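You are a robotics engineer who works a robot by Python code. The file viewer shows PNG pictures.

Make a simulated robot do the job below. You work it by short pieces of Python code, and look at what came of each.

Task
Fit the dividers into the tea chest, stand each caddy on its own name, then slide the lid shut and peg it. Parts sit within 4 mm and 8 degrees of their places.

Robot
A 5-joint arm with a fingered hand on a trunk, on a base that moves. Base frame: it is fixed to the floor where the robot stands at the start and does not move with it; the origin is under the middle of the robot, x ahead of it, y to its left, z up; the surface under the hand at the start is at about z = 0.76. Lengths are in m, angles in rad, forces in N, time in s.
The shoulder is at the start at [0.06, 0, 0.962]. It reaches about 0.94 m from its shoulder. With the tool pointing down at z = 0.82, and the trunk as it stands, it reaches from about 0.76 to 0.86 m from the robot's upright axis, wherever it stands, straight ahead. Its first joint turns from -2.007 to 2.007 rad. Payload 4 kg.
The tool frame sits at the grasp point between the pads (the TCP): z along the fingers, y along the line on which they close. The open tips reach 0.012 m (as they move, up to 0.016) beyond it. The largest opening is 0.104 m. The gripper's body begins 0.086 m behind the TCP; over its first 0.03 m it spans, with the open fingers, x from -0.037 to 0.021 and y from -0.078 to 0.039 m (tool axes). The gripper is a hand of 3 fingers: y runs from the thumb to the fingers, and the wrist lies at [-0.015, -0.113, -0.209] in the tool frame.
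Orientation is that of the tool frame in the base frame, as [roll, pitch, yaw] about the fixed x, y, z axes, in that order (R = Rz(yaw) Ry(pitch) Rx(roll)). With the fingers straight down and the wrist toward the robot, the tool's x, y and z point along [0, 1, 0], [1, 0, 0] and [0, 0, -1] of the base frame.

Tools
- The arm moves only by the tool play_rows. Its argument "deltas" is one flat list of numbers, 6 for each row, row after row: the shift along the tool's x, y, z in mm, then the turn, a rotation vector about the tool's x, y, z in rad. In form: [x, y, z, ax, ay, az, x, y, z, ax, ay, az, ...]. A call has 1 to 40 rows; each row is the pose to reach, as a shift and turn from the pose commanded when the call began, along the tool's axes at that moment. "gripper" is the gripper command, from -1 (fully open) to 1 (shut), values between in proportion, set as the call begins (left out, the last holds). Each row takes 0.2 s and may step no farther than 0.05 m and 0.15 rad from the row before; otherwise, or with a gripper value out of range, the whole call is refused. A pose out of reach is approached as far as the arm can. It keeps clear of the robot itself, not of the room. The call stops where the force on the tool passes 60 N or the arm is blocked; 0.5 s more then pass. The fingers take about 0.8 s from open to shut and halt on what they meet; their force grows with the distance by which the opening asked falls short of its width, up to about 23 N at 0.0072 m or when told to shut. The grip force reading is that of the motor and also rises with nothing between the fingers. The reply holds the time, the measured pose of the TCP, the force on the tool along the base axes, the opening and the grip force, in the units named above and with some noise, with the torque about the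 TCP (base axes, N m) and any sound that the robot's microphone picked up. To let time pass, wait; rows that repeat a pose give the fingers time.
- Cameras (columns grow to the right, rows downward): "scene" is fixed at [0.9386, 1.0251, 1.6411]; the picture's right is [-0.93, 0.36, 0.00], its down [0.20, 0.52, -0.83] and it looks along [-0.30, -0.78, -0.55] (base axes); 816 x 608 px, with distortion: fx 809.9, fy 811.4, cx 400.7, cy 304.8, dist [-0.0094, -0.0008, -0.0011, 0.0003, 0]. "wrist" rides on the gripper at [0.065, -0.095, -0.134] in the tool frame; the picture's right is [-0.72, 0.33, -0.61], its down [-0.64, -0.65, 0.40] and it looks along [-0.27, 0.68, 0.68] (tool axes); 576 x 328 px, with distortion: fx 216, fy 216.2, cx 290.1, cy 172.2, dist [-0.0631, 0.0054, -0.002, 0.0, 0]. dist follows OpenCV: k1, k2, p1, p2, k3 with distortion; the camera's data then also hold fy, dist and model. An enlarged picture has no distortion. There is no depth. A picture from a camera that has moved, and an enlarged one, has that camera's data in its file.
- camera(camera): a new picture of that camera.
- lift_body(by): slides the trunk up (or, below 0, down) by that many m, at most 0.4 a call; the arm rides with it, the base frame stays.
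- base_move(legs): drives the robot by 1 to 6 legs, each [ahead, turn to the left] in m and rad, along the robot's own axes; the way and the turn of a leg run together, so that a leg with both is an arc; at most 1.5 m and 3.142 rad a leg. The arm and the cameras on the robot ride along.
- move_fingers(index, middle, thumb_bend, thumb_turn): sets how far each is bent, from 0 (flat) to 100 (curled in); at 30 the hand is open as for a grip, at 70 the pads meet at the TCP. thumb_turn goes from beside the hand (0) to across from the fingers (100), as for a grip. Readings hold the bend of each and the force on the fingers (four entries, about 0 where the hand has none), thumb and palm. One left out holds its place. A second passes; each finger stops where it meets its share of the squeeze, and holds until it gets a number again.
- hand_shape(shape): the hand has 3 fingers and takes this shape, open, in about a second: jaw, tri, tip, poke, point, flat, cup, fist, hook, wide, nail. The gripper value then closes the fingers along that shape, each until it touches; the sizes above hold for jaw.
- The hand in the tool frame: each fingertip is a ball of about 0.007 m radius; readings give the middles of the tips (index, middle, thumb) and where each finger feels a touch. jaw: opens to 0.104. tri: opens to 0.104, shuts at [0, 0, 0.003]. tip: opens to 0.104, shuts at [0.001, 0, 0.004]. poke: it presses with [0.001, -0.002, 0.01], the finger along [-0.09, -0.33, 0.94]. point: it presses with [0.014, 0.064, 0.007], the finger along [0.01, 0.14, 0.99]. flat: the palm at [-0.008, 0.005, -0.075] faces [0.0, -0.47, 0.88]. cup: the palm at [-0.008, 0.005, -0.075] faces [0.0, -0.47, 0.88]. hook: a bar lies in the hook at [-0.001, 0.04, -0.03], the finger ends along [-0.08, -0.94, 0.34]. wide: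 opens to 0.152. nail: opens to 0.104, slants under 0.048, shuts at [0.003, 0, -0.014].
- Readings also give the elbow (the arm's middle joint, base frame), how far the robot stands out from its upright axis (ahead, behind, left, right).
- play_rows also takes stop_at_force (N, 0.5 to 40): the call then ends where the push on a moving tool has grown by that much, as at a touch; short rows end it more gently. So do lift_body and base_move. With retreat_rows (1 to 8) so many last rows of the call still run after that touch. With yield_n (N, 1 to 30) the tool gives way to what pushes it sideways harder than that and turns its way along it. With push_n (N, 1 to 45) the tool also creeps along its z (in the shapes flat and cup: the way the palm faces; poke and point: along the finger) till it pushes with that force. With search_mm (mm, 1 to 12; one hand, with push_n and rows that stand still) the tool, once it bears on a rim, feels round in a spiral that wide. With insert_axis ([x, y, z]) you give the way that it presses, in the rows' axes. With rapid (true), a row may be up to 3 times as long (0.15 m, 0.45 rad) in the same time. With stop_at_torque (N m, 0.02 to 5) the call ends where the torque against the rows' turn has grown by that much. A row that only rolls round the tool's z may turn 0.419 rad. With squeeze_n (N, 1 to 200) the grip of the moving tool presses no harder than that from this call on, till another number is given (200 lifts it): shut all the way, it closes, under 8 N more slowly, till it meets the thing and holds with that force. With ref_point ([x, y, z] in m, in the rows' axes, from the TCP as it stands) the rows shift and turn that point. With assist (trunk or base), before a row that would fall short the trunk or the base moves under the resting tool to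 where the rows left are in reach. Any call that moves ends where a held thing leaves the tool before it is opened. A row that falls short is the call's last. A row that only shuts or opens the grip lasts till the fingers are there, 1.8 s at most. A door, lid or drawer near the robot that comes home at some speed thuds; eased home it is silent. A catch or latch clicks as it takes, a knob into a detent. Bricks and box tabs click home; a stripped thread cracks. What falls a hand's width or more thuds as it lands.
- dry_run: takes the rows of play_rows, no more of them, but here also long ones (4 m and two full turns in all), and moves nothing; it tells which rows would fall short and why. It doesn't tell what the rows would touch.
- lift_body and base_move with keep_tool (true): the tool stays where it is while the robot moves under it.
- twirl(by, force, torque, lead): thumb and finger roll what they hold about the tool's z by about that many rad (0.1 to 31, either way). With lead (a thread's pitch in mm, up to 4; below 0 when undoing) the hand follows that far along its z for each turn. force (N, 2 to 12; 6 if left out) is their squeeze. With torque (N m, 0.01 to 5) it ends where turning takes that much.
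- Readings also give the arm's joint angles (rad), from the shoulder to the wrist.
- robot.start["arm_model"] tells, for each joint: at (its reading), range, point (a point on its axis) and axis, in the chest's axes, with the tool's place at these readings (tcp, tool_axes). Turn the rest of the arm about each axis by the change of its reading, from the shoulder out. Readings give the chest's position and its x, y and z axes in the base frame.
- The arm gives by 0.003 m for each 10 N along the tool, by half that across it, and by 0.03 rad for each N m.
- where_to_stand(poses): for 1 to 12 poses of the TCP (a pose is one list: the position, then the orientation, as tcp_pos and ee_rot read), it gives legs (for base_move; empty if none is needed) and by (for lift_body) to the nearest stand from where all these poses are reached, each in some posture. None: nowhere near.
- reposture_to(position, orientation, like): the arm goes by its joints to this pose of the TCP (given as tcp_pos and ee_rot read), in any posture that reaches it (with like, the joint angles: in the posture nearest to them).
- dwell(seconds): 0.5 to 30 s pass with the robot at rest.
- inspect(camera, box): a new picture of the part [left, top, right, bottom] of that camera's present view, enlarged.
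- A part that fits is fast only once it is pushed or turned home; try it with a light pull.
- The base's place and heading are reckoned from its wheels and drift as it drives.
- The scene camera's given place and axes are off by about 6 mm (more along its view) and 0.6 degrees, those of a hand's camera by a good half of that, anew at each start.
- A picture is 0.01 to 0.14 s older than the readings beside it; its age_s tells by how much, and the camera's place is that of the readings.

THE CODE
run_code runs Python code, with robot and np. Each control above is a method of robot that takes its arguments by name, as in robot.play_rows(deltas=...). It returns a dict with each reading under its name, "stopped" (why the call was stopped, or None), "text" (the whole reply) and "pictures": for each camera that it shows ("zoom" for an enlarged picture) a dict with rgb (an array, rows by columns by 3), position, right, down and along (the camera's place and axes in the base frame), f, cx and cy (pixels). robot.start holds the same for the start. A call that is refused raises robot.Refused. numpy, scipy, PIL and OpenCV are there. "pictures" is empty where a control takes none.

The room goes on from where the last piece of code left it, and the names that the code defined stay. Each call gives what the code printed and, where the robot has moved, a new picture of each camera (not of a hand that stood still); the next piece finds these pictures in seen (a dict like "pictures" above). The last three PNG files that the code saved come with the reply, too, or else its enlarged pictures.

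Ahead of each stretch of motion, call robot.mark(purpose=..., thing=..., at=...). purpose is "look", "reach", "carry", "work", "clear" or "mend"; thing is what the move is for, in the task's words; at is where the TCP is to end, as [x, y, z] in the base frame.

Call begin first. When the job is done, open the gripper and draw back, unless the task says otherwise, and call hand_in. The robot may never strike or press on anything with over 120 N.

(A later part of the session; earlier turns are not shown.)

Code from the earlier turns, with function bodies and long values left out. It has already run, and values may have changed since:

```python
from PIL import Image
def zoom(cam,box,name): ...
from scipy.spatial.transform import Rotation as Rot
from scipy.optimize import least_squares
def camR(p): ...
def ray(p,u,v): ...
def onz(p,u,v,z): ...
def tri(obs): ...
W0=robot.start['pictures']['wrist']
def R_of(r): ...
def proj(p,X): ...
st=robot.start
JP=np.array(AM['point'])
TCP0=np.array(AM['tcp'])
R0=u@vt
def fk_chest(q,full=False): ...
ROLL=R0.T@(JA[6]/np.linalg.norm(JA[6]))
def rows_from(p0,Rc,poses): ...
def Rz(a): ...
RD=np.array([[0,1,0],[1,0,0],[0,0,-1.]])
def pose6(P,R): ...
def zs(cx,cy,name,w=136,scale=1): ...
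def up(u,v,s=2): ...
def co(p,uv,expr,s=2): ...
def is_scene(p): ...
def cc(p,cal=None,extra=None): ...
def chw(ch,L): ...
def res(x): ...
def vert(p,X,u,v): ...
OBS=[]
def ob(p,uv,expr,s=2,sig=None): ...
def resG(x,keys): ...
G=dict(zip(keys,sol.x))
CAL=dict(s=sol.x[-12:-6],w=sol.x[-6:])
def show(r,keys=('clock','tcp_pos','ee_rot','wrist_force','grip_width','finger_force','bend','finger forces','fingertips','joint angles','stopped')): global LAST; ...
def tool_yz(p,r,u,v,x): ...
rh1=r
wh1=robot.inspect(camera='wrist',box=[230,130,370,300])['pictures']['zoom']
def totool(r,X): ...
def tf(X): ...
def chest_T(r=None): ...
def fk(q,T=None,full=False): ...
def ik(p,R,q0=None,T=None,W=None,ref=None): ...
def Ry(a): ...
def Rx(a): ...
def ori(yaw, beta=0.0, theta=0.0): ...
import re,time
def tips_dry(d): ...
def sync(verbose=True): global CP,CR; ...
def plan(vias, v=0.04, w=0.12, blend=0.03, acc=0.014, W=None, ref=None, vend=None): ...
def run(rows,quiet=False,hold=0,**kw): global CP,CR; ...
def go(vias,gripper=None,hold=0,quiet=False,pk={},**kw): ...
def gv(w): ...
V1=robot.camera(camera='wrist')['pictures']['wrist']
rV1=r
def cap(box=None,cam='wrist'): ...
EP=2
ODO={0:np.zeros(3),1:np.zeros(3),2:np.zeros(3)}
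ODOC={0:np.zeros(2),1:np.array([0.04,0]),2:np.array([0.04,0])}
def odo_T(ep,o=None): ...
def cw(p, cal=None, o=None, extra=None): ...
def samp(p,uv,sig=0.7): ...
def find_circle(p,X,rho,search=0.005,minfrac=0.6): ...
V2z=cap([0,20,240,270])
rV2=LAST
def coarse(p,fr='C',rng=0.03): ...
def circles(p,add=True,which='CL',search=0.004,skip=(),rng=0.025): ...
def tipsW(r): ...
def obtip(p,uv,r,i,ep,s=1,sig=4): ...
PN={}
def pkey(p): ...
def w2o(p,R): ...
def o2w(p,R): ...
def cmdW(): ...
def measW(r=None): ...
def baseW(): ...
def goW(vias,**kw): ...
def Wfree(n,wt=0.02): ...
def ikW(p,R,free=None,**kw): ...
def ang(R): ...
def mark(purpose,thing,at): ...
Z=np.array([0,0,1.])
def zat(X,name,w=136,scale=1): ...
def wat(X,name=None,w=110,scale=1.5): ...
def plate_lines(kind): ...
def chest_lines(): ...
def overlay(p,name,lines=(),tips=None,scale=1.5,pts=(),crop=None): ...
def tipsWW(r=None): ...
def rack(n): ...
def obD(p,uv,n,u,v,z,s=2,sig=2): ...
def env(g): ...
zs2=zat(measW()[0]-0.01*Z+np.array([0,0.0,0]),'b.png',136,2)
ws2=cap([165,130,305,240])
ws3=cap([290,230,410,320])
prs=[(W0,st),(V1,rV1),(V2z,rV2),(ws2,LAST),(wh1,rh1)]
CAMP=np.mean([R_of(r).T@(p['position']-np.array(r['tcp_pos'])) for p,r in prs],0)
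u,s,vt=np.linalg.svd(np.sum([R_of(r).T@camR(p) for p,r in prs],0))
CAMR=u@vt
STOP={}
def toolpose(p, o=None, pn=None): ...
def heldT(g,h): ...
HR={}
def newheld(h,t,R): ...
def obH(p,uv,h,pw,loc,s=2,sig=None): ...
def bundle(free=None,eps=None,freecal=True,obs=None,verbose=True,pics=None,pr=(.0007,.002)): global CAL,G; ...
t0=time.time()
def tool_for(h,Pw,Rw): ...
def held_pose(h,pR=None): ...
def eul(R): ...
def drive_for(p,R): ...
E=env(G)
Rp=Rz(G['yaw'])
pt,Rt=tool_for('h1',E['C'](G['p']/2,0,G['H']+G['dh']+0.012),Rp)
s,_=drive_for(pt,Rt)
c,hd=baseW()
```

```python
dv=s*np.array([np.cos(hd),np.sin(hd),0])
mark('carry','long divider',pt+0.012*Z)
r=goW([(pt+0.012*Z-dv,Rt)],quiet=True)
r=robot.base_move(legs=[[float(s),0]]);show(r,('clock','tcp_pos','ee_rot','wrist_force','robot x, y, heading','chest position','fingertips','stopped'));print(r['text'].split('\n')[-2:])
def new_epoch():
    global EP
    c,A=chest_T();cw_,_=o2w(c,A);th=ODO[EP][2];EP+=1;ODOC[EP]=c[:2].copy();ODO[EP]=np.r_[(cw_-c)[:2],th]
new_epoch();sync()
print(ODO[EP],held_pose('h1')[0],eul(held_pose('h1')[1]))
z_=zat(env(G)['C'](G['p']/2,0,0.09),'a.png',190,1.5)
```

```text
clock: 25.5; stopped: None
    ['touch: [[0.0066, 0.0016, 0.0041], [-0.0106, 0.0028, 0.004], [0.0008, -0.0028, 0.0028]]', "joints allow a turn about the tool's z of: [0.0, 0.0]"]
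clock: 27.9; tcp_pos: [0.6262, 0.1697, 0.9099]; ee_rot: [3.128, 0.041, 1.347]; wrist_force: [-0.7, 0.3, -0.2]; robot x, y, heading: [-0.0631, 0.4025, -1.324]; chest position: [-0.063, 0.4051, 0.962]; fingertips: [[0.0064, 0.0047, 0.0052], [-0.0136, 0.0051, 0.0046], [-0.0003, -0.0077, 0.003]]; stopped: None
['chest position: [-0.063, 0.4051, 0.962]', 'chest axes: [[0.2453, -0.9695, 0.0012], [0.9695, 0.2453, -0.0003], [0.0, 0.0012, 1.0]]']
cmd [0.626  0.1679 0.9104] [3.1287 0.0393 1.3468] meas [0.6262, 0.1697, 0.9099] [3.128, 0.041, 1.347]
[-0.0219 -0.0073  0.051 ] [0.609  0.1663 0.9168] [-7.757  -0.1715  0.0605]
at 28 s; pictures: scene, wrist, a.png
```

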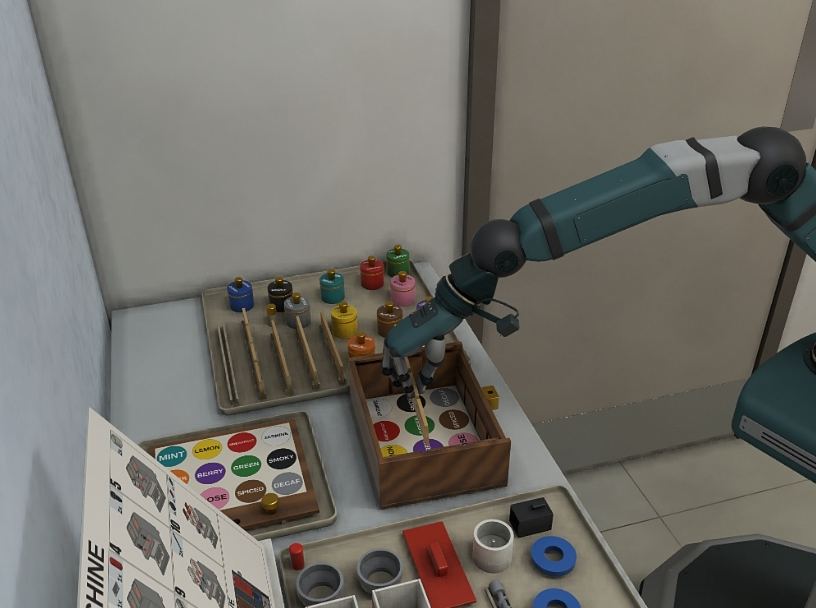

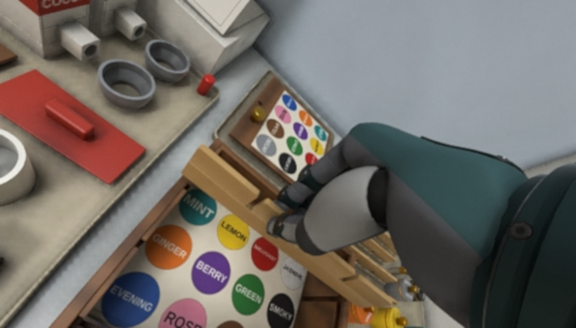

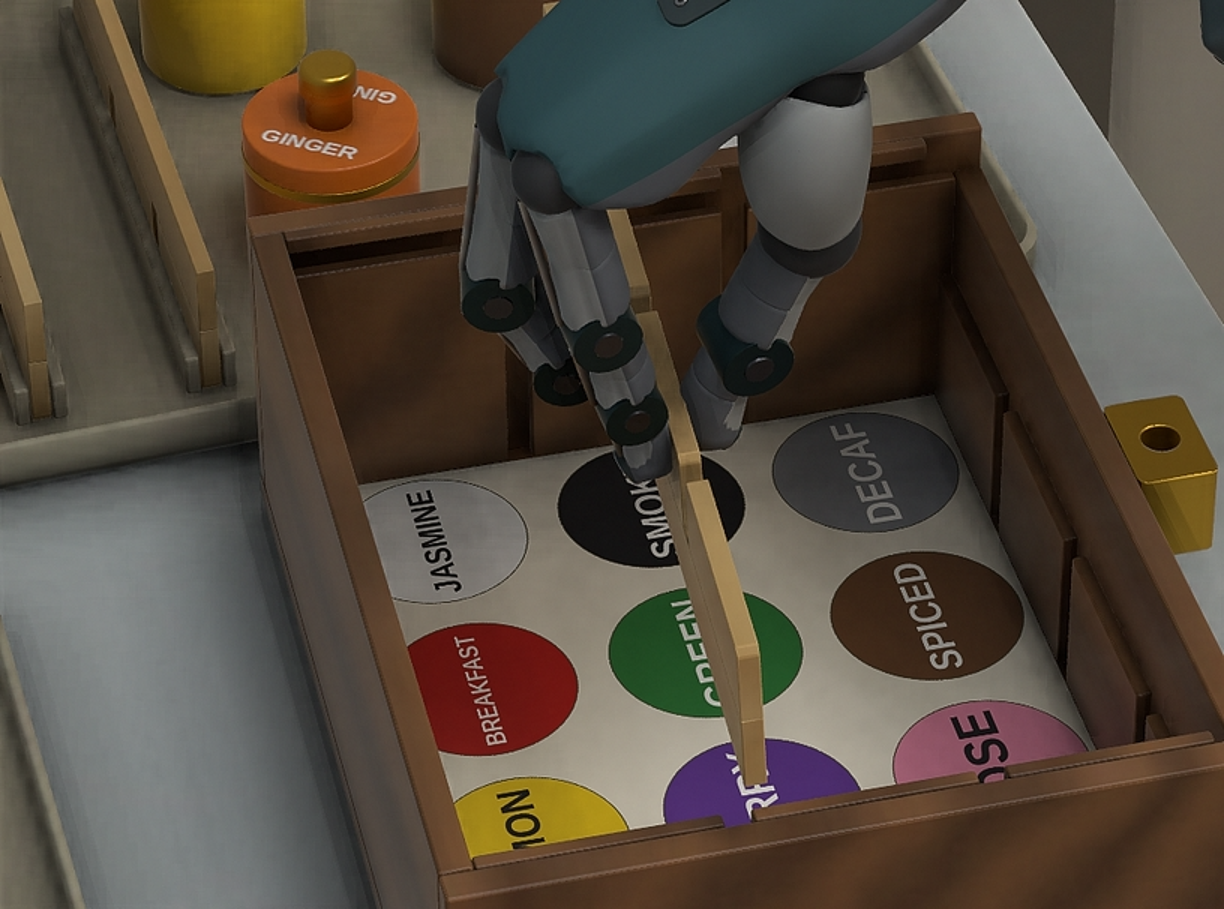

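```python
def plate_lines(kind):
    Ln=G['lenL'] if kind=='L' else G['lenS'];h=G['dh'];t=G['td']/2;hm=G['hm'] if kind=='L' else G['dh']-G['hm'];w=G['sw']/2;ls=[]
    for sx in (-t,t):
        c=[(sx,-Ln/2,0),(sx,Ln/2,0),(sx,Ln/2,-h),(sx,-Ln/2,-h)];ls+=[(c[i],c[(i+1)%4]) for i in range(4)]
        for y in ((-G['p'],0,G['p']) if kind=='L' else (-G['p']/2,G['p']/2)):
            z0=0 if kind=='L' else -h
            ls+=[((sx,y-w,z0),(sx,y-w,-hm)),((sx,y+w,z0),(sx,y+w,-hm)),((sx,y-w,-hm),(sx,y+w,-hm))]
    for y in (-Ln/2,Ln/2):
        for z in (0,-h): ls.append(((-t,y,z),(t,y,z)))
    return np.array(ls)
_overlay=overlay
def cwp(p): return cw(p,extra=None if is_scene(p) else PN.get(pkey(p)))
def overlay(p,name,*a,**k): return _overlay(cwp(p),name,*a,**k)
def held_lines(h,kind,pw):
    P,R=held_pose(h,toolpose(pw));return plate_lines(kind)@R.T+P
def localize(boxes,which='CL',skip=(),rng=0.025):
    n=len(OBS)
    for b in boxes: p=cap(b);print(circles(p,which=which,skip=skip,rng=rng))
    bundle(free=[],eps=[EP],freecal=False,obs=[o for o in OBS if o[0].get('ep')==EP and not is_scene(o[0])],pics=sorted({pkey(o[0]) for o in OBS if o[0].get('ep')==EP and not is_scene(o[0])}));return p
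pw=localize([[90,180,330,328]],'C');pw=localize([[230,80,350,190]],'L',rng=0.008)
print(held_pose('h1',toolpose(pw))[0],eul(held_pose('h1',toolpose(pw))[1]),env(G)['C'](G['p']/2,0,0),np.degrees(G['yaw']))
wa1=cap([165,130,305,240]);wa2=cap([290,230,410,320])
overlay(wa1,'b.png',[held_lines('h1','L',pw),chest_lines()],scale=2);overlay(wa2,'c.png',[held_lines('h1','L',pw),chest_lines()],scale=2)
Image.fromarray(np.vstack([np.array(Image.open('b.png')),np.array(Image.open('c.png'))])).save('b.png')
import os;os.remove('c.png')
zs3=zat(env(G)['C'](G['p']/2,0.05,0.1),'a.png',136);overlay(zs3,'a.png',[held_lines('h1','L',pw),chest_lines()],scale=2,crop=(500,0,1300,1212))
```

```text
Cmin -4.1,0.8 r23.7; Clem -4.2,1.0 r24.0; Cbre -4.4,1.2 r23.6; Cjas -4.6,1.4 r22.9; Cgin -3.8,1.0 r23.9; Cber -4.0,1.2 r23.7; Cgre -4.2,1.3 r23.7; Csmo -4.4,1.5 r23.6; Ceve -3.5,1.2 r23.8

 {3: array([-0.0189, -0.0106,  0.0548])}
rms 0.15814200175083926 []
Lmin -1.4,0.5 r21.9; Llem -1.3,0.7 r22.2; Lbre -1.0,0.7 r21.8; Lgin -1.7,0.5 r21.9; Lber -1.2,0.4 r22.0; Lgre -1.1,0.5 r21.9; Lsmo -1.0,0.5 r21.8; Leve -1.6,0.2 r21.9; Lros -1.1,0.2 r22.4; Lspi -1.0,0.2 r22.0; Ldec -1.0,0.3 r22.3

 {3: array([-0.019 , -0.0109,  0.0551])}
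rms 0.16379283067274855 []
[0.6105 0.1636 0.9174] [-7.7029 -0.1642  0.1682] [0.612  0.1515 0.7731] -8.113370967934433
at 28 s; pictures: b.png, a.png
```

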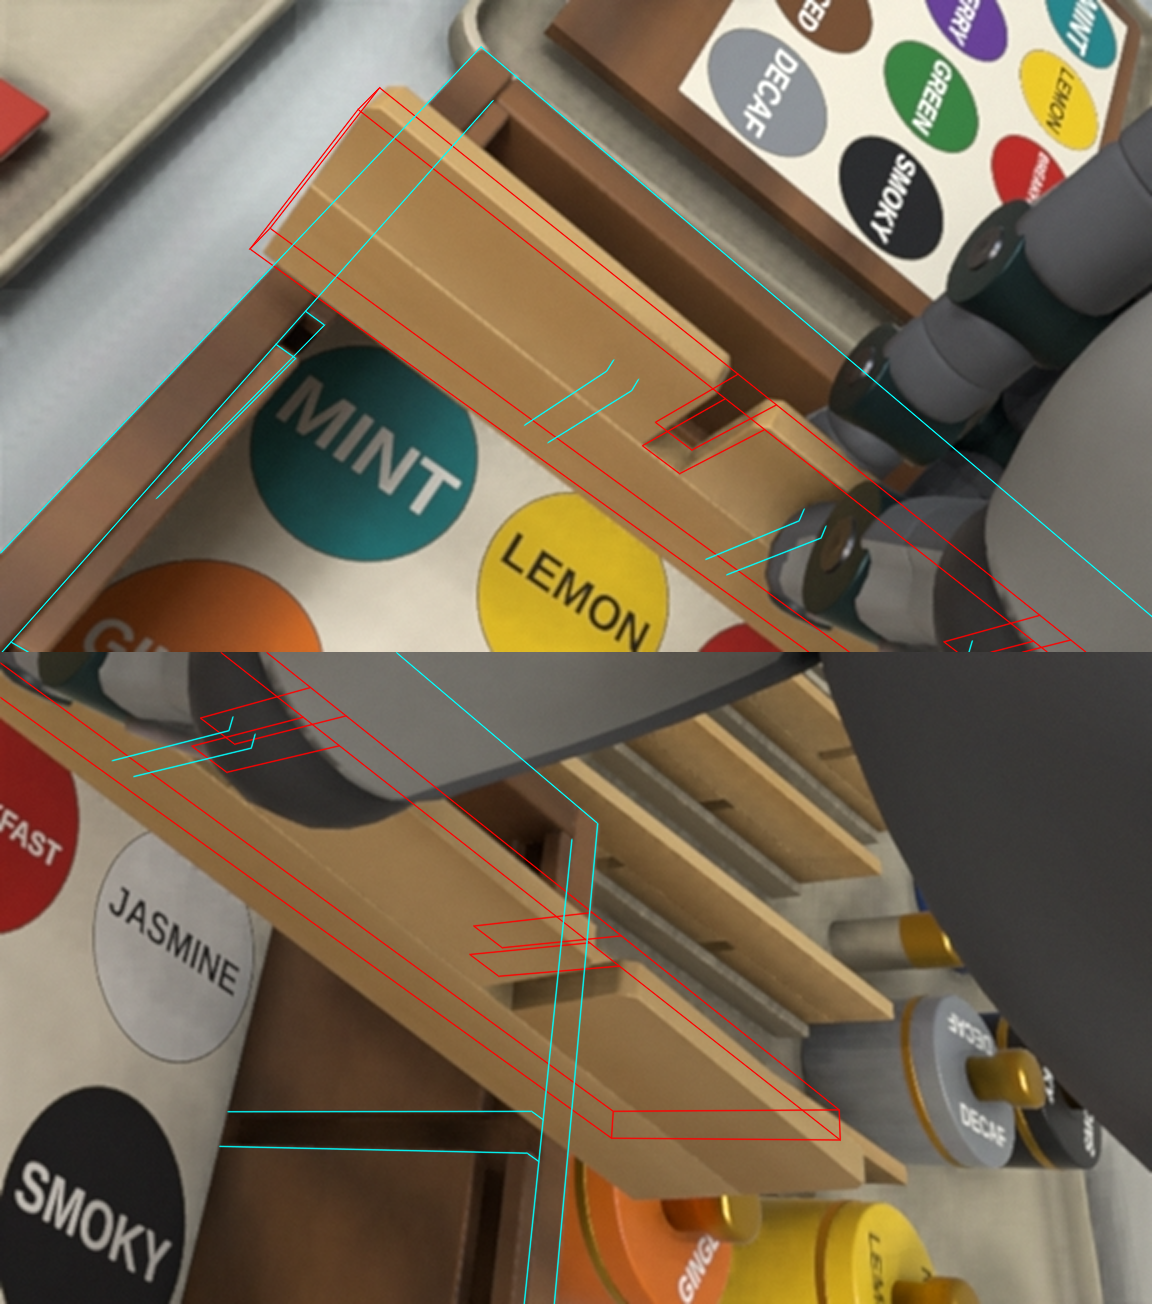

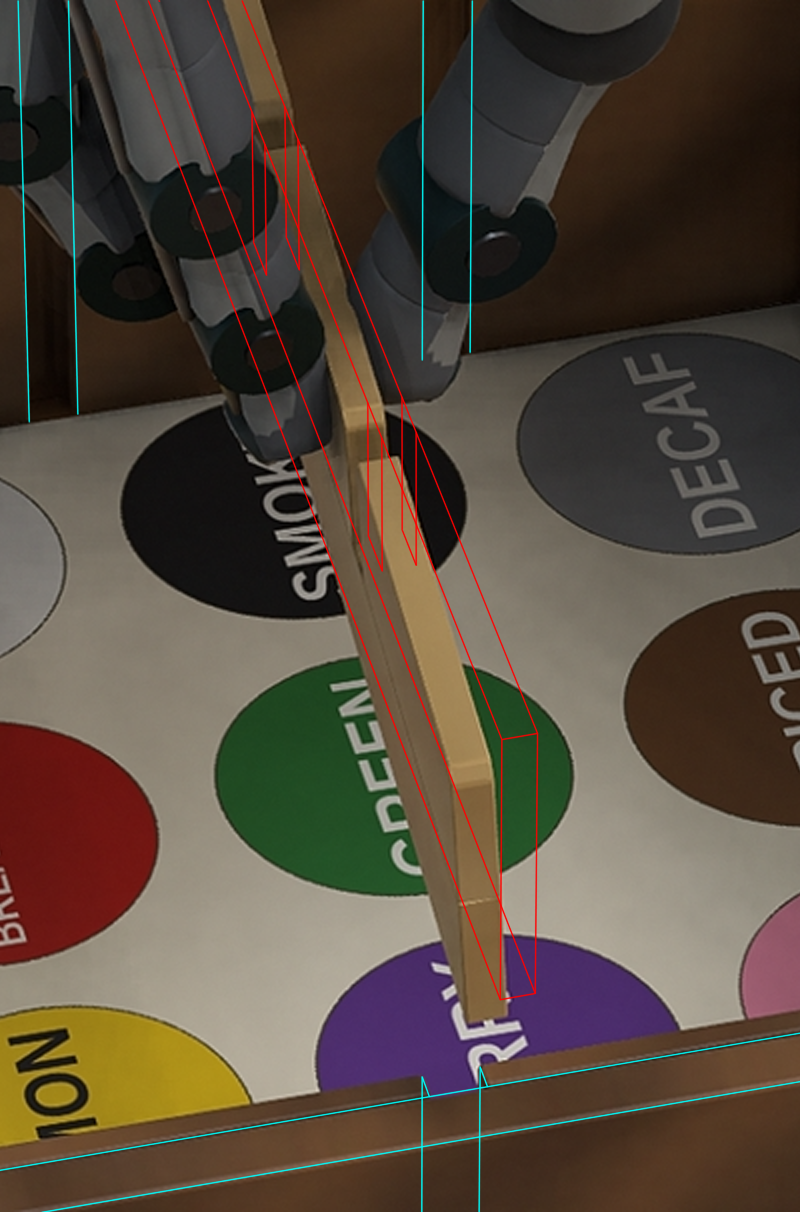

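```python
def refit(h,h0,picks,pw,kind='L',local=True):
    t,R=heldT(G,h0) if isinstance(h0,str) else h0;newheld(h,t,R);n=len(OBS)
    for p,uv,loc in picks: obH(p,uv,h,pw,loc,sig=1.0)
    mine=[o for o in OBS if o[0].get('ep')==EP and not is_scene(o[0]) and 'Hd' not in o[3]]+OBS[n:]
    bundle(free=[h+k for k in 'xyzabc'],eps=[EP],freecal=False,obs=mine,pics=sorted({pkey(o[0]) for o in mine if not is_scene(o[0])}|{pkey(pw)}),verbose=[])
    t,R=heldT(G,h);print('in hand',t,eul(RD@R));report(h,pw)
def report(h,pw=None):
    P,R=held_pose(h,toolpose(pw) if pw else None);Rc=Rz(G['yaw']);print('in chest frame',Rc.T@(P-env(G)['C'](0,0,0))*1000,'yaw,x,y',eul(Rc.T@R))
refit('h2','h1',[(wa1,(262,249),'-td/2,lenL/2,-dh'),(wa1,(309,186),'-td/2,lenL/2,-hm'),(wa1,(648,443),'-td/2,p+sw/2,-hm'),(wa1,(682,469),'-td/2,p-sw/2,-hm'),(wa1,(379,115),'-td/2,lenL/2-ch,0'),(wa1,(401,86),'td/2,lenL/2-ch,0'),(wa1,(729,358),'td/2,p+sw/2+ch,0'),
 (wa2,(486,335),'-td/2,-p+sw/2,-hm'),(wa2,(513,358),'-td/2,-p-sw/2,-hm'),(wa2,(635,547),'-td/2,-lenL/2,-dh'),(wa2,(862,532),'-td/2,-lenL/2+ch/2,-ch/2'),
 (zs3,(969,1021),'td/2,lenL/2,-dh'),(zs3,(1007,1016),'-td/2,lenL/2,-dh'),(zs3,(979,902),'0,lenL/2,-hm'),(zs3,(972,772),'0,lenL/2-ch/2,-ch/2'),(zs3,(879,459),'0,p+sw/2+ch,0'),(zs3,(784,149),'0,sw/2+ch,0')],pw)
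pt,Rt=tool_for('h2',env(G)['C'](G['p']/2,0,G['H']+G['dh']+0.004),Rz(G['yaw']));print(pt,ang(Rt),drive_for(pt,Rt),G['p']/2,G['H']+G['dh'])
```

```text
in hand [-0.0323 -0.0014 -0.0059] [-0.756  -0.0654  4.0117]
in chest frame [ 24.681   11.9908 144.5938] yaw,x,y [-2.4907 -2.4081  3.3278]
[0.6179 0.1833 0.8918] [-7.3546 -4.0122  0.0123] (np.float64(0.08841915445336743), np.float64(0.5312003612636104)) 0.0283306876176415 0.12038868450333465
at 28 s; pictures: none, as the robot has not moved
```

```python
r=robot.dwell(seconds=1.5);show(r,('clock','tcp_pos','ee_rot','fingertips','finger forces','bend'));print([l for l in r['text'].split('\n') if 'touch' in l or 'mean' in l])
wb1=cap([165,130,305,240]);wb2=cap([290,230,410,320]);zs4=zat(env(G)['C'](G['p']/2,0.05,0.1),'a.png',136)
L_=held_lines('h2','L',pw)
overlay(wb2,'b.png',[L_],scale=1.5);overlay(zs4,'a.png',[L_],scale=1.5,crop=(400,0,1000,900))
```

```text
clock: 29.4; tcp_pos: [0.6264, 0.1696, 0.9094]; ee_rot: [3.128, 0.036, 1.347]; fingertips: [[0.0064, 0.0047, 0.0052], [-0.0136, 0.0051, 0.0046], [-0.0003, -0.0077, 0.003]]; finger forces: [16.0, 7.4, 0.1, 0.0, 23.4, 0.0]; bend: [68.0, 70.0, 69.0, 100.0]
['mean force: [0.0, -0.26, -0.54]', 'touch: [[0.0062, 0.0009, 0.0059], [-0.0136, 0.0009, 0.0034], [-0.0006, -0.0027, 0.0031]]']
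at 29 s; pictures: scene, wrist, b.png, a.png
```

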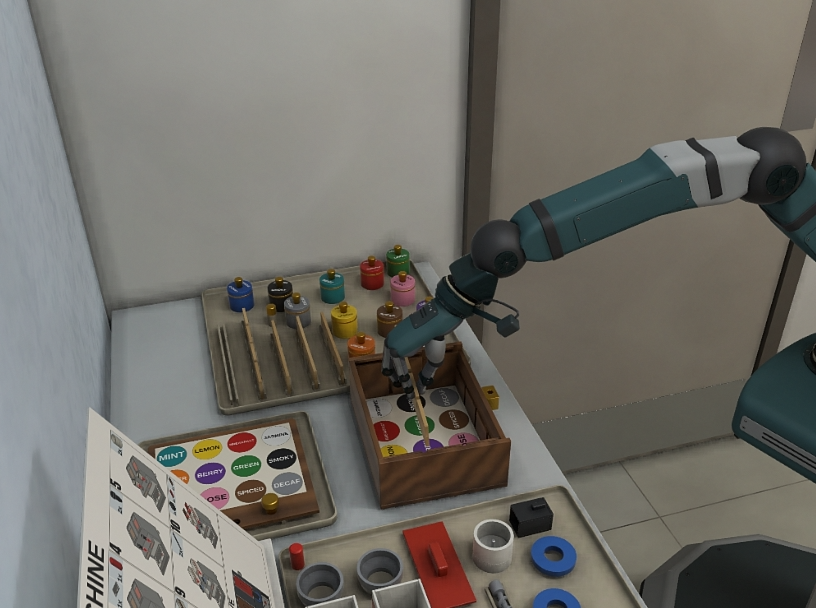

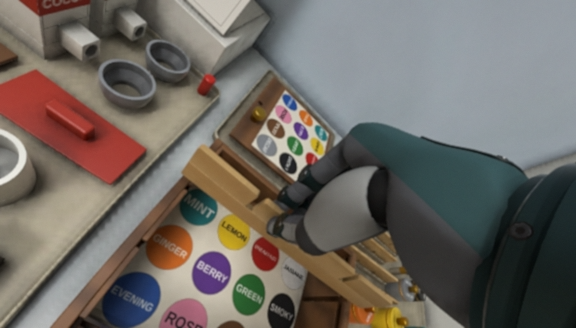

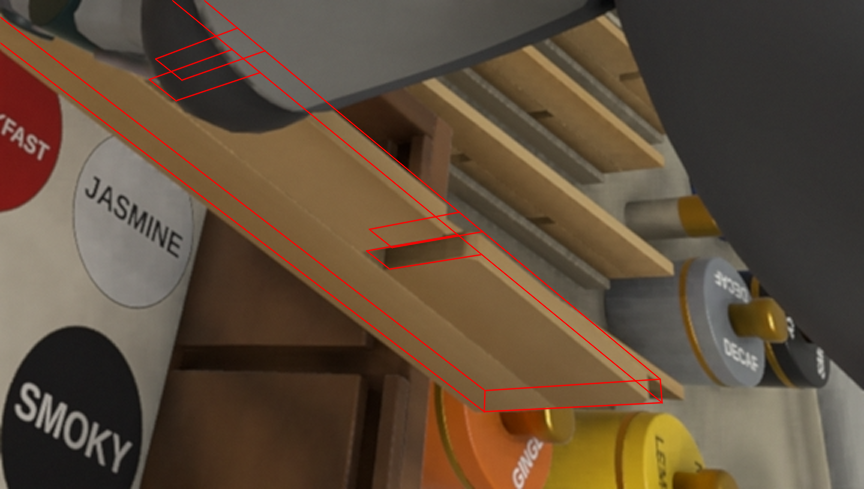

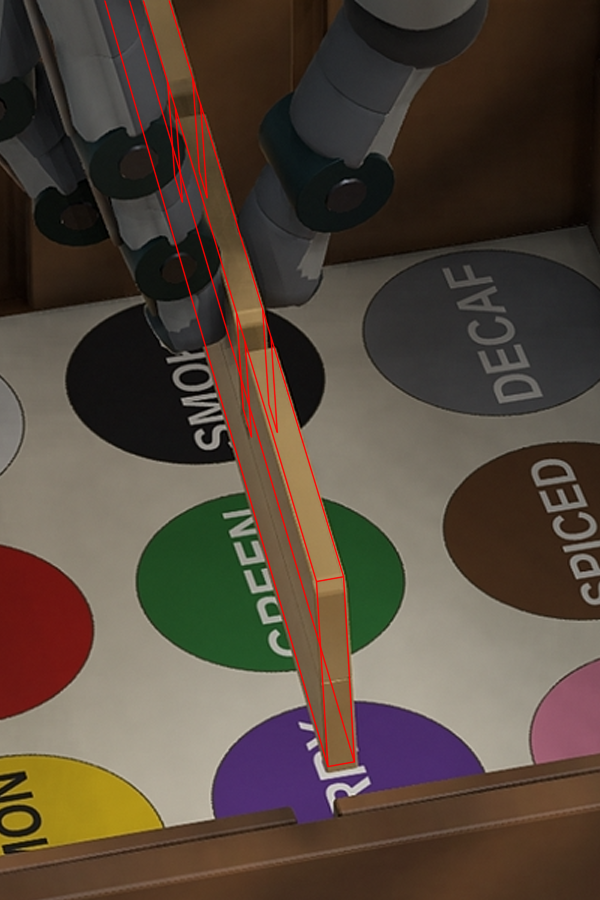

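```python
def run(rows,quiet=False,hold=0,**kw):
    global CP,CR
    rows=list(rows)+[rows[-1]]*hold
    for i in range(0,len(rows),40):
        part=rows[i:i+40]
        r=robot.play_rows(deltas=rows_from(CP,CR,[(p,R) for p,R,*_ in part]),**kw)
        CP,CR=np.array(part[-1][0]),part[-1][1]
        if quiet: show(r,('clock','stopped'))
        else: show(r,('clock','wrist_force','grip_width','finger_force','stopped'));print('   at',measW()[0],ang(measW()[1]))
        extra=[l for l in r['text'].split('\n') if l.split(':')[0] not in robot.start and not l.startswith(('touch:','joints allow')) and not (quiet and l.startswith('mean'))]
        if extra: print('   ',extra)
        if r['stopped'] or any('short' in l for l in extra): sync();break
    return r
def cmdT():
    # commanded pose with the same correction as the measured one
    return cmdW()
pt,Rt=tool_for('h2',env(G)['C'](G['p']/2,0,G['H']+G['dh']+0.012),Rz(G['yaw']))
s,_=drive_for(pt,Rt);c,hd=baseW();dv=s*np.array([np.cos(hd),np.sin(hd),0]);print(s)
mark('carry','long divider',pt)
r=goW([(pt+0.004*Z-dv,Rt)],quiet=True,pk=dict(acc=0.008))
r=robot.base_move(legs=[[float(s),0]],stop_at_force=15);show(r,('clock','wrist_force','robot x, y, heading','chest position','fingertips','stopped'))
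new_epoch();sync(False)
pw=localize([[90,180,330,328]],'C',rng=0.012);pw=localize([[230,80,350,190]],'L',rng=0.008);report('h2',pw)
def look_held(h,kind,pw,X,wbox=([165,130,305,240],[290,230,410,320]),crop=(500,0,1300,1212),lines=True):
    L_=[held_lines(h,kind,pw),chest_lines()] if lines else [];ims=[];ws=[]
    for b in wbox:
        w=cap(b);ws.append(w);overlay(w,'t.png',L_,scale=2);ims.append(np.array(Image.open('t.png')))
    os.remove('t.png');Image.fromarray(np.vstack(ims)).save('b.png')
    z=zat(X,'a.png',136);overlay(z,'a.png',L_,scale=2,crop=crop);return ws+[z]
wa1,wa2,zs3=look_held('h2','L',pw,env(G)['C'](G['p']/2,0.05,0.1))
```

```text
0.08708586422725803
clock: 31.1; stopped: None
clock: 33.3; wrist_force: [-0.2, 0.0, -1.0]; robot x, y, heading: [-0.0396, 0.3175, -1.323]; chest position: [-0.0395, 0.3161, 0.9624]; fingertips: [[0.0053, 0.0045, 0.0052], [-0.0101, 0.0056, 0.0037], [-0.0003, -0.0077, 0.003]]; stopped: None
Cmin 1.7,0.6 r23.8; Clem 1.8,0.6 r24.0; Cbre 1.9,0.7 r23.6; Cjas 2.2,0.8 r23.0; Cgin 1.7,0.4 r23.9; Cber 1.9,0.4 r23.8; Cgre 2.1,0.5 r23.8; Csmo 2.3,0.7 r23.5; Ceve 1.8,0.2 r23.9

 {4: array([-0.0156, -0.0075,  0.0519])}
rms 0.12308176367178385 []
Lmin -0.6,0.3 r22.0; Llem -0.4,0.4 r22.2; Lgin -0.5,0.2 r22.1; Lber -0.3,0.2 r22.0; Lgre -0.4,0.2 r22.0; Lsmo -0.5,0.3 r21.9; Leve -0.1,0.1 r22.1; Lros -0.1,0.1 r22.5; Lspi -0.2,0.1 r22.1; Ldec -0.3,0.2 r22.3

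 {4: array([-0.0154, -0.0075,  0.0519])}
rms 0.14321244580290599 []
in chest frame [ 25.6117  -2.1643 135.6147] yaw,x,y [-0.1535  0.0737  0.1479]
at 33 s; pictures: scene, wrist, b.png, a.png
```

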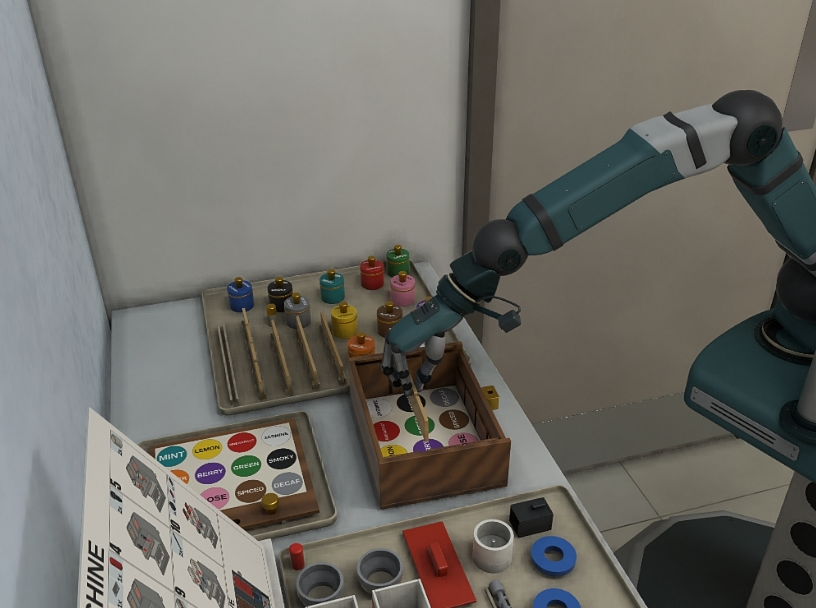

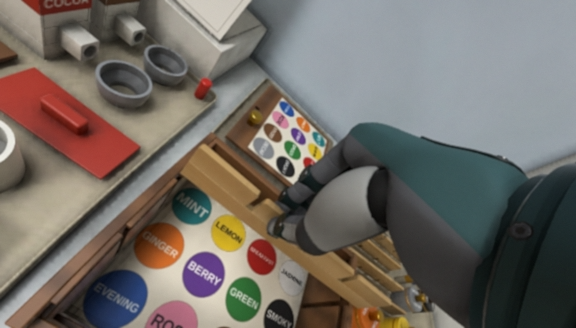

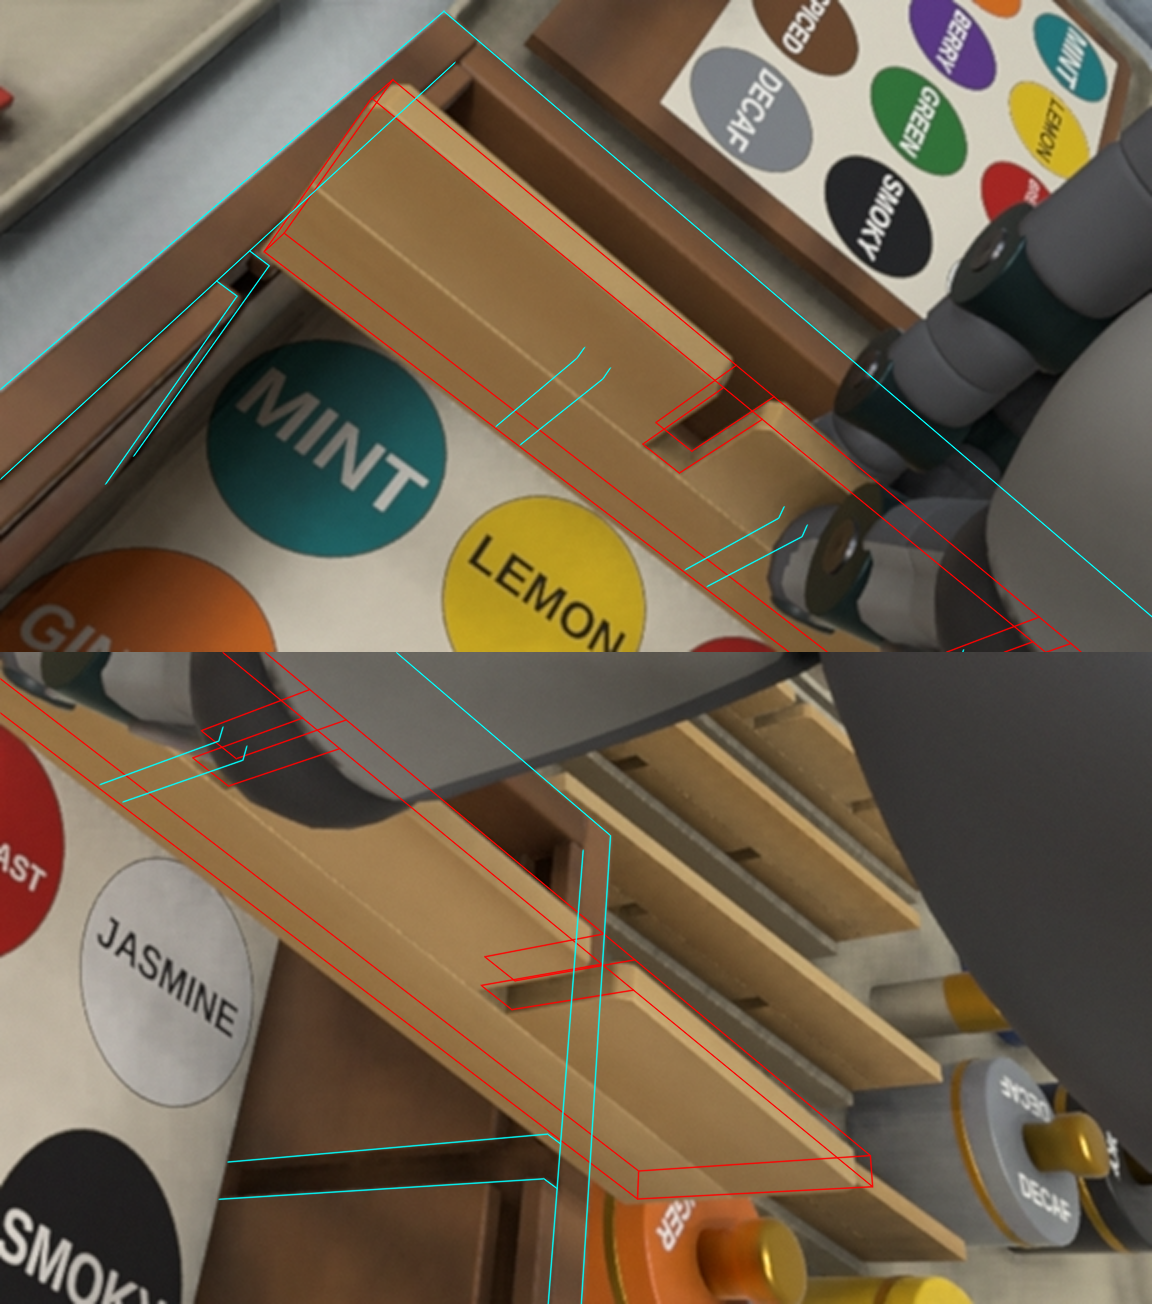

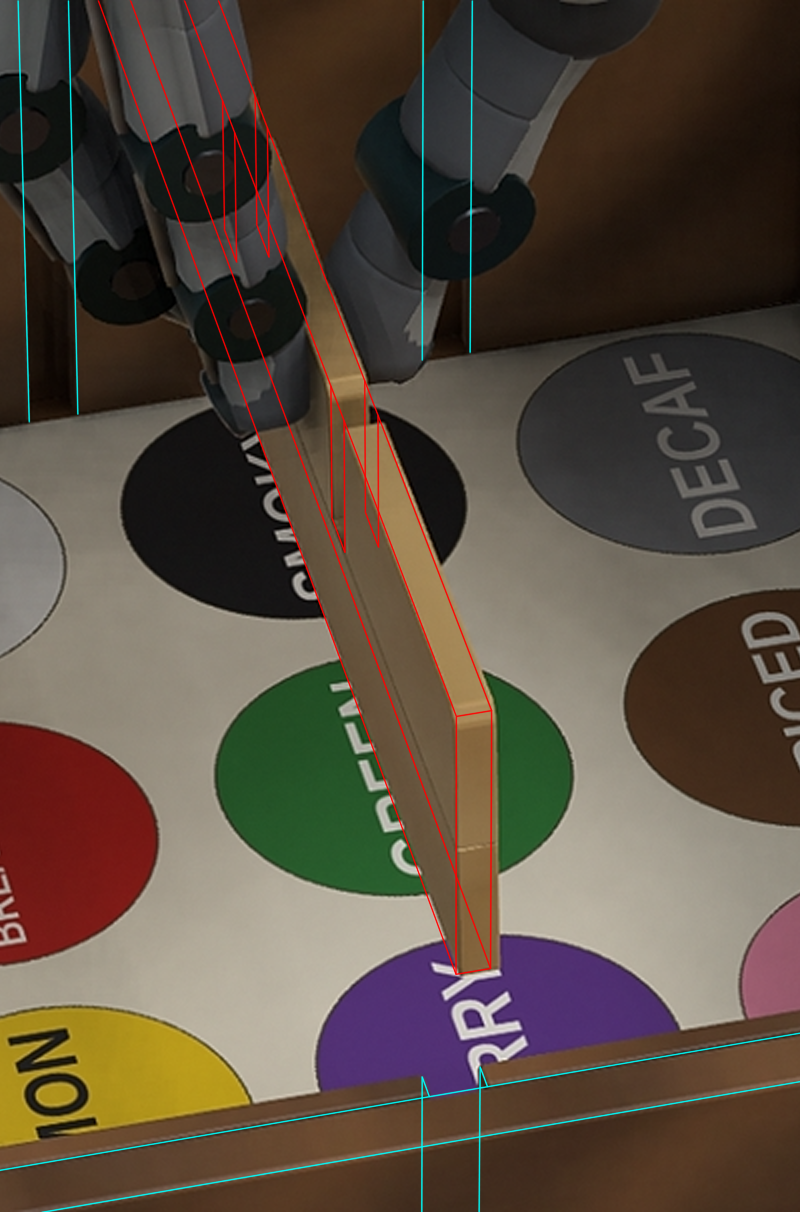

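```python
def Cv(u,v,z): return Rz(G['yaw'])@np.array([u,v,z],float)
def rel(*ds,R=None):
    p,Rc=cmdW();return [(p+np.array(d,float),Rc if R is None else R) for d in ds]
mark('carry','long divider',cmdW()[0]+Cv(0.003,0.002,-0.013))
r=goW(rel(Cv(0.0031,0.0022,-0.013)),pk=dict(acc=0.005))
def relocal(boxes=([90,180,330,328],),which='C',skip=()):
    n=len(OBS)
    for b in boxes: p=cap(b);t=circles(p,which=which,skip=skip,rng=0.006)
    print(len(OBS)-n,'circles')
    bundle(free=[],eps=[],freecal=False,obs=OBS[n:],pics=[pkey(p)],verbose=False,pr=(.001,.003));return p
pw=relocal();report('h2',pw)
wa1,wa2,zs3=look_held('h2','L',pw,env(G)['C'](G['p']/2,0.05,0.1),wbox=([165,150,245,210],[310,260,410,328]),crop=(700,600,1200,1212))
```

```text
clock: 34.4; wrist_force: [0.6, -0.2, -0.3]; grip_width: 0.0; finger_force: 22.6; stopped: None
   at [0.6194 0.1831 0.8907] [-7.3251 -3.9301  0.1719]
9 circles
in chest frame [ 28.6625   0.7623 122.8157] yaw,x,y [-0.0733  0.082  -0.0225]
at 34 s; pictures: scene, wrist, b.png, a.png
```

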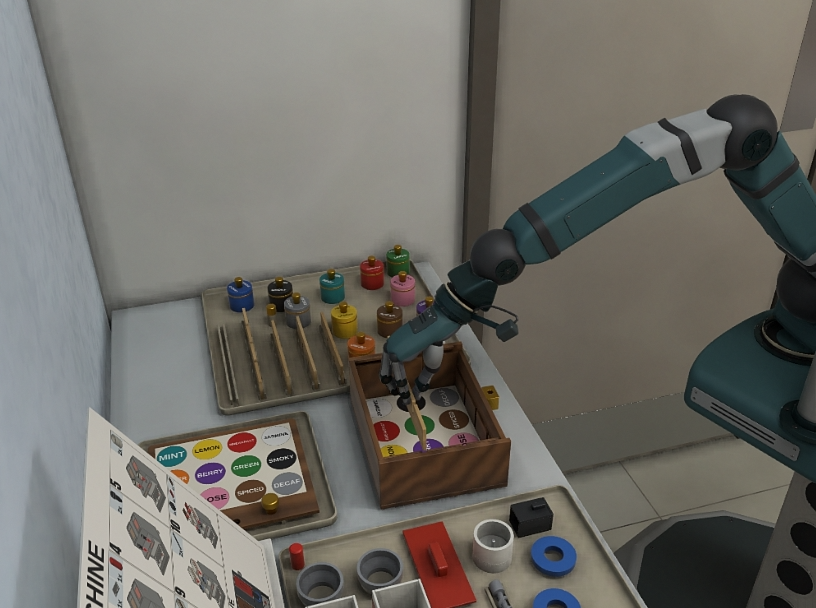

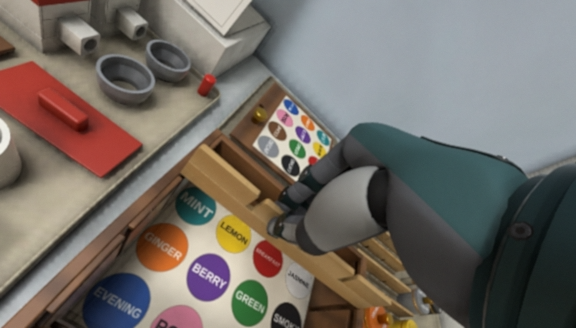

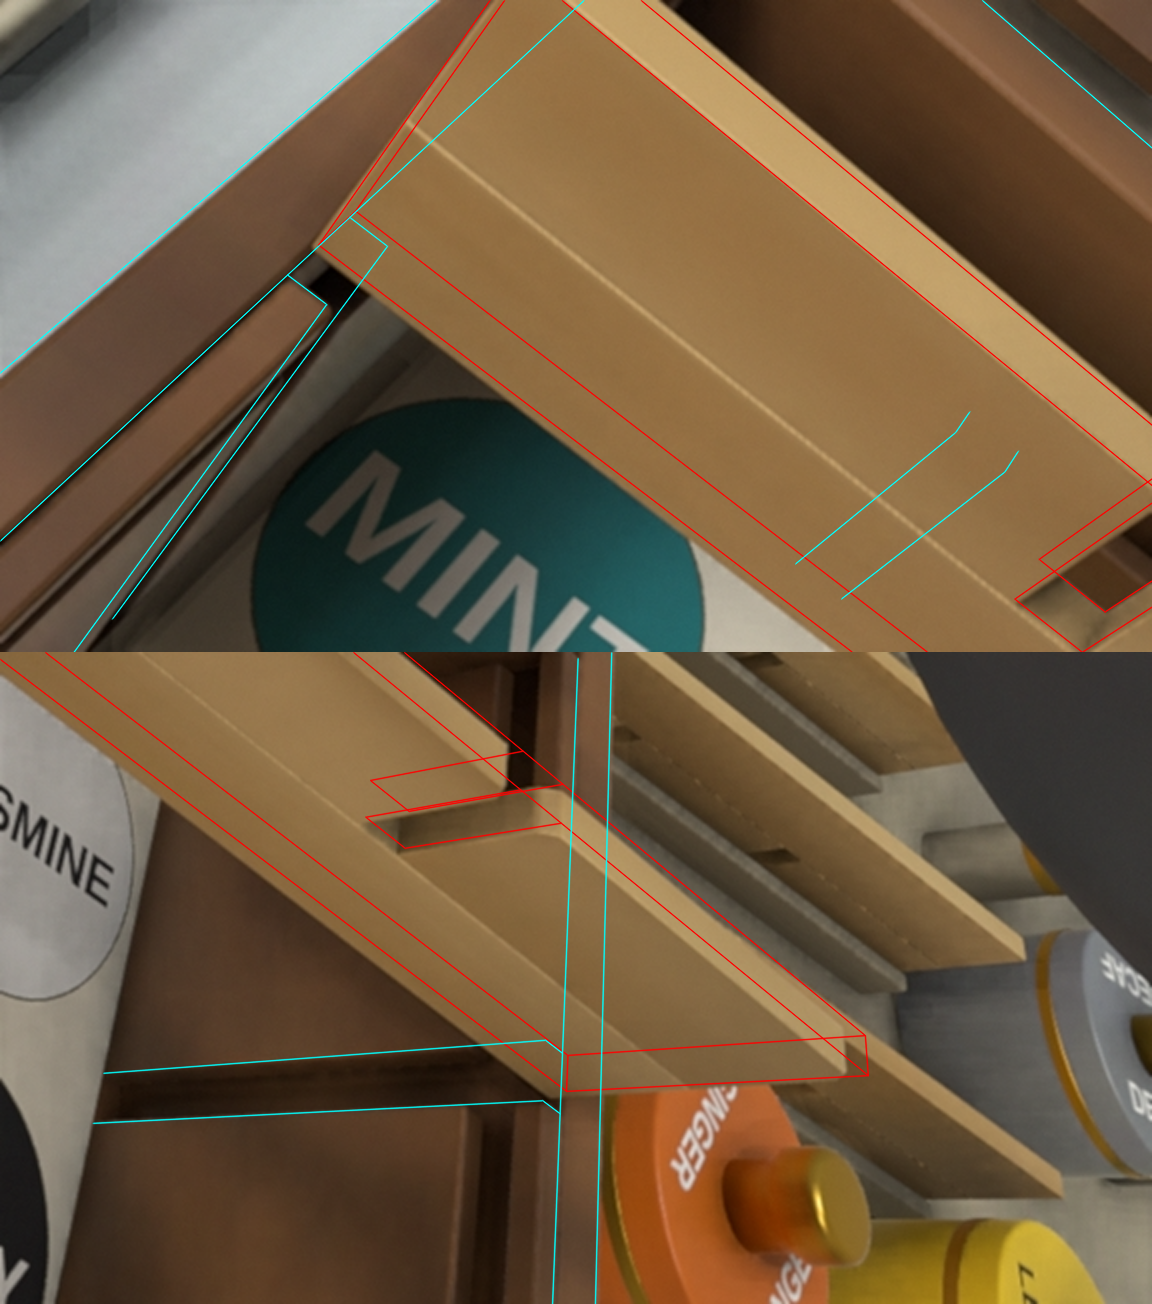

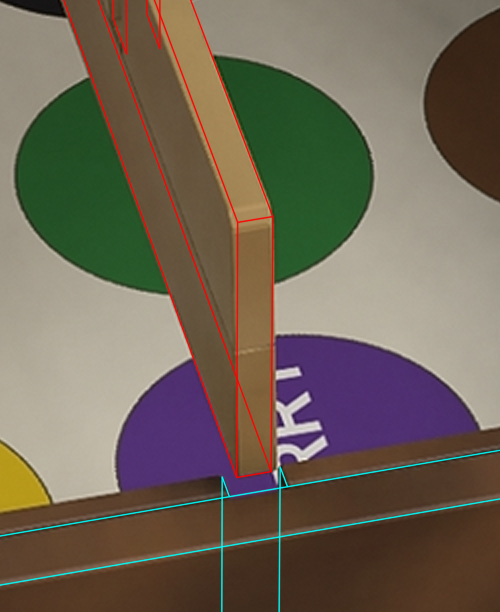

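```python
mark('work','long divider',cmdW()[0]+Cv(0,-0.001,-0.083))
r=goW(rel(Cv(0,-0.0009,-0.001),Cv(0,-0.0009,-0.020)),pk=dict(v=0.005,acc=0.003,blend=0.001),stop_at_force=2.5)
if not r['stopped']:
    r=goW(rel(Cv(0,0,-0.058)),pk=dict(v=0.015,acc=0.006))
    r=goW(rel(Cv(0,0,-0.008)),pk=dict(v=0.003,acc=0.003),stop_at_force=3)
report('h2')
z_=zat(env(G)['C'](G['p']/2,0.0,0.06),'a.png',170)
```

```text
clock: 35.9; wrist_force: [0.0, 0.7, 0.4]; grip_width: 0.0; finger_force: 23.1; stopped: None
   at [0.6179 0.1825 0.8694] [-7.3251 -3.9301  0.1719]
clock: 37.6; wrist_force: [0.3, 0.1, 0.1]; grip_width: 0.0; finger_force: 22.5; stopped: None
   at [0.6179 0.1838 0.813 ] [-7.3251 -3.9301  0.1719]
clock: 38.9; wrist_force: [0.0, 0.0, 1.2]; grip_width: 0.0; finger_force: 23.3; stopped: stopped in row 3: the force on the tool changed by as much as was asked; the commanded pose now lies on the row's line, as far along as the tool got
   at [0.6185 0.1834 0.8076] [-7.3251 -3.9301  0.1719]
    ["stopped in row 3: the force on the tool changed by as much as was asked; the commanded pose now lies on the row's line, as far along as the tool got"]
cmd [0.6265 0.1557 0.8066] [ 3.0722 -0.0014  1.3885] meas [0.6265, 0.1561, 0.8076] [3.073, -0.003, 1.391]
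in chest frame [28.9307  0.1266 40.1446] yaw,x,y [0.0296 0.1585 0.0843]
at 39 s; pictures: scene, wrist, a.png
```

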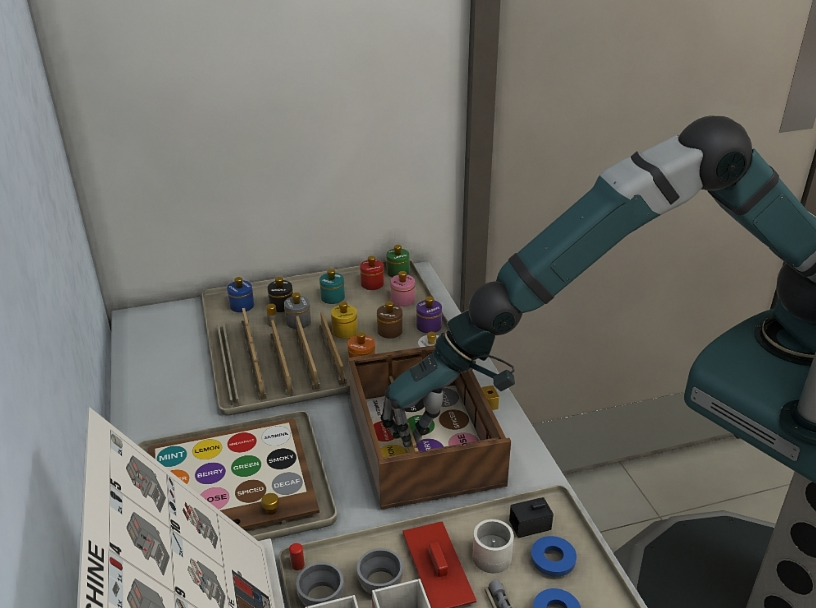

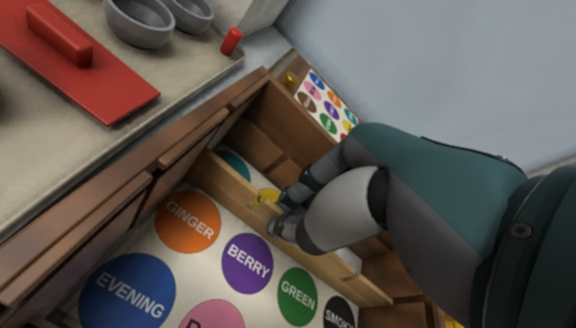

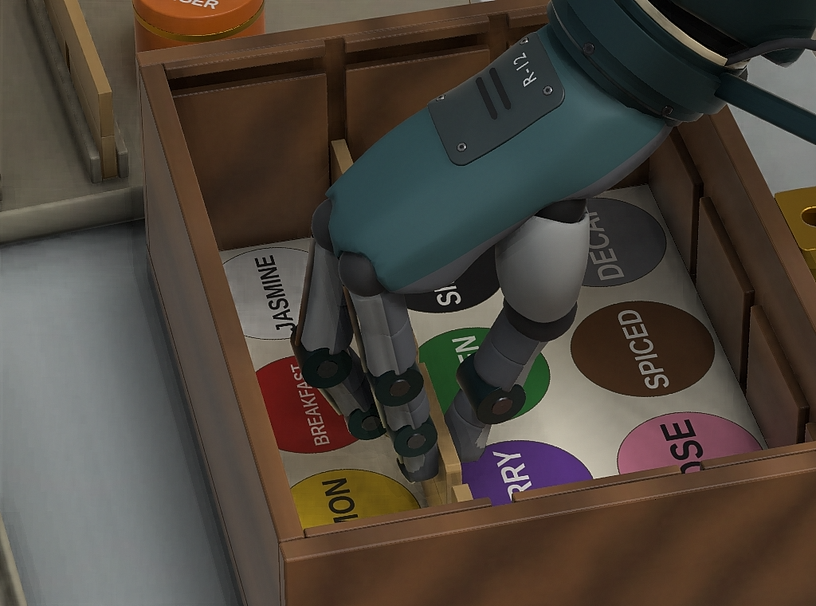

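```python
E=env(G);nD=Rz(G['dyaw'])@np.array([1.,0,0])
mark('clear','long divider',cmdW()[0]+0.085*Z)
r=run([(CP,CR)],gripper=gv(0.014),quiet=True)
pg=E['D'](G['L2x'],G['L2y'],0.030,-0.006)
s=0.255;c,hd=baseW();dv=s*np.array([np.cos(hd),np.sin(hd),0])
q,_,Rg=ikW(pg-dv,ori(G['dyaw']+np.radians(0.7),np.radians(-3)),free=nD);print(ang(Rg),pg-dv)
r=goW(rel(0.075*Z)+[(pg-dv+0.085*Z,Rg)],quiet=True,pk=dict(blend=0.012))
mark('reach','long divider',pg)
r=robot.base_move(legs=[[s,0]]);show(r,('clock','robot x, y, heading','chest position','stopped'))
new_epoch();sync(False)
pw=localize([[0,30,230,220]],'L',rng=0.02)
z_=zat(env(G)['C'](0.06,-0.06,0.04),'a.png',220)
```

```text
clock: 40.1; stopped: None
[-4.3085 -2.9365 -5.171 ] [0.7135 0.1248 0.7995]
clock: 42.0; stopped: None
clock: 43.8; robot x, y, heading: [0.0215, 0.0741, -1.326]; chest position: [0.0223, 0.0743, 0.9609]; stopped: None
Lmin 4.9,1.4 r22.2; Llem 4.7,1.3 r22.5; Lbre 4.2,1.2 r22.1; Ljas 3.9,1.1 r21.7; Lgin 4.9,1.3 r22.1; Lber 4.5,1.5 r22.2; Lgre 4.2,1.4 r22.2

 {5: array([-0.0063, -0.005 ,  0.0522])}
rms 0.2578663197313696 []
at 44 s; pictures: scene, wrist, a.png
```

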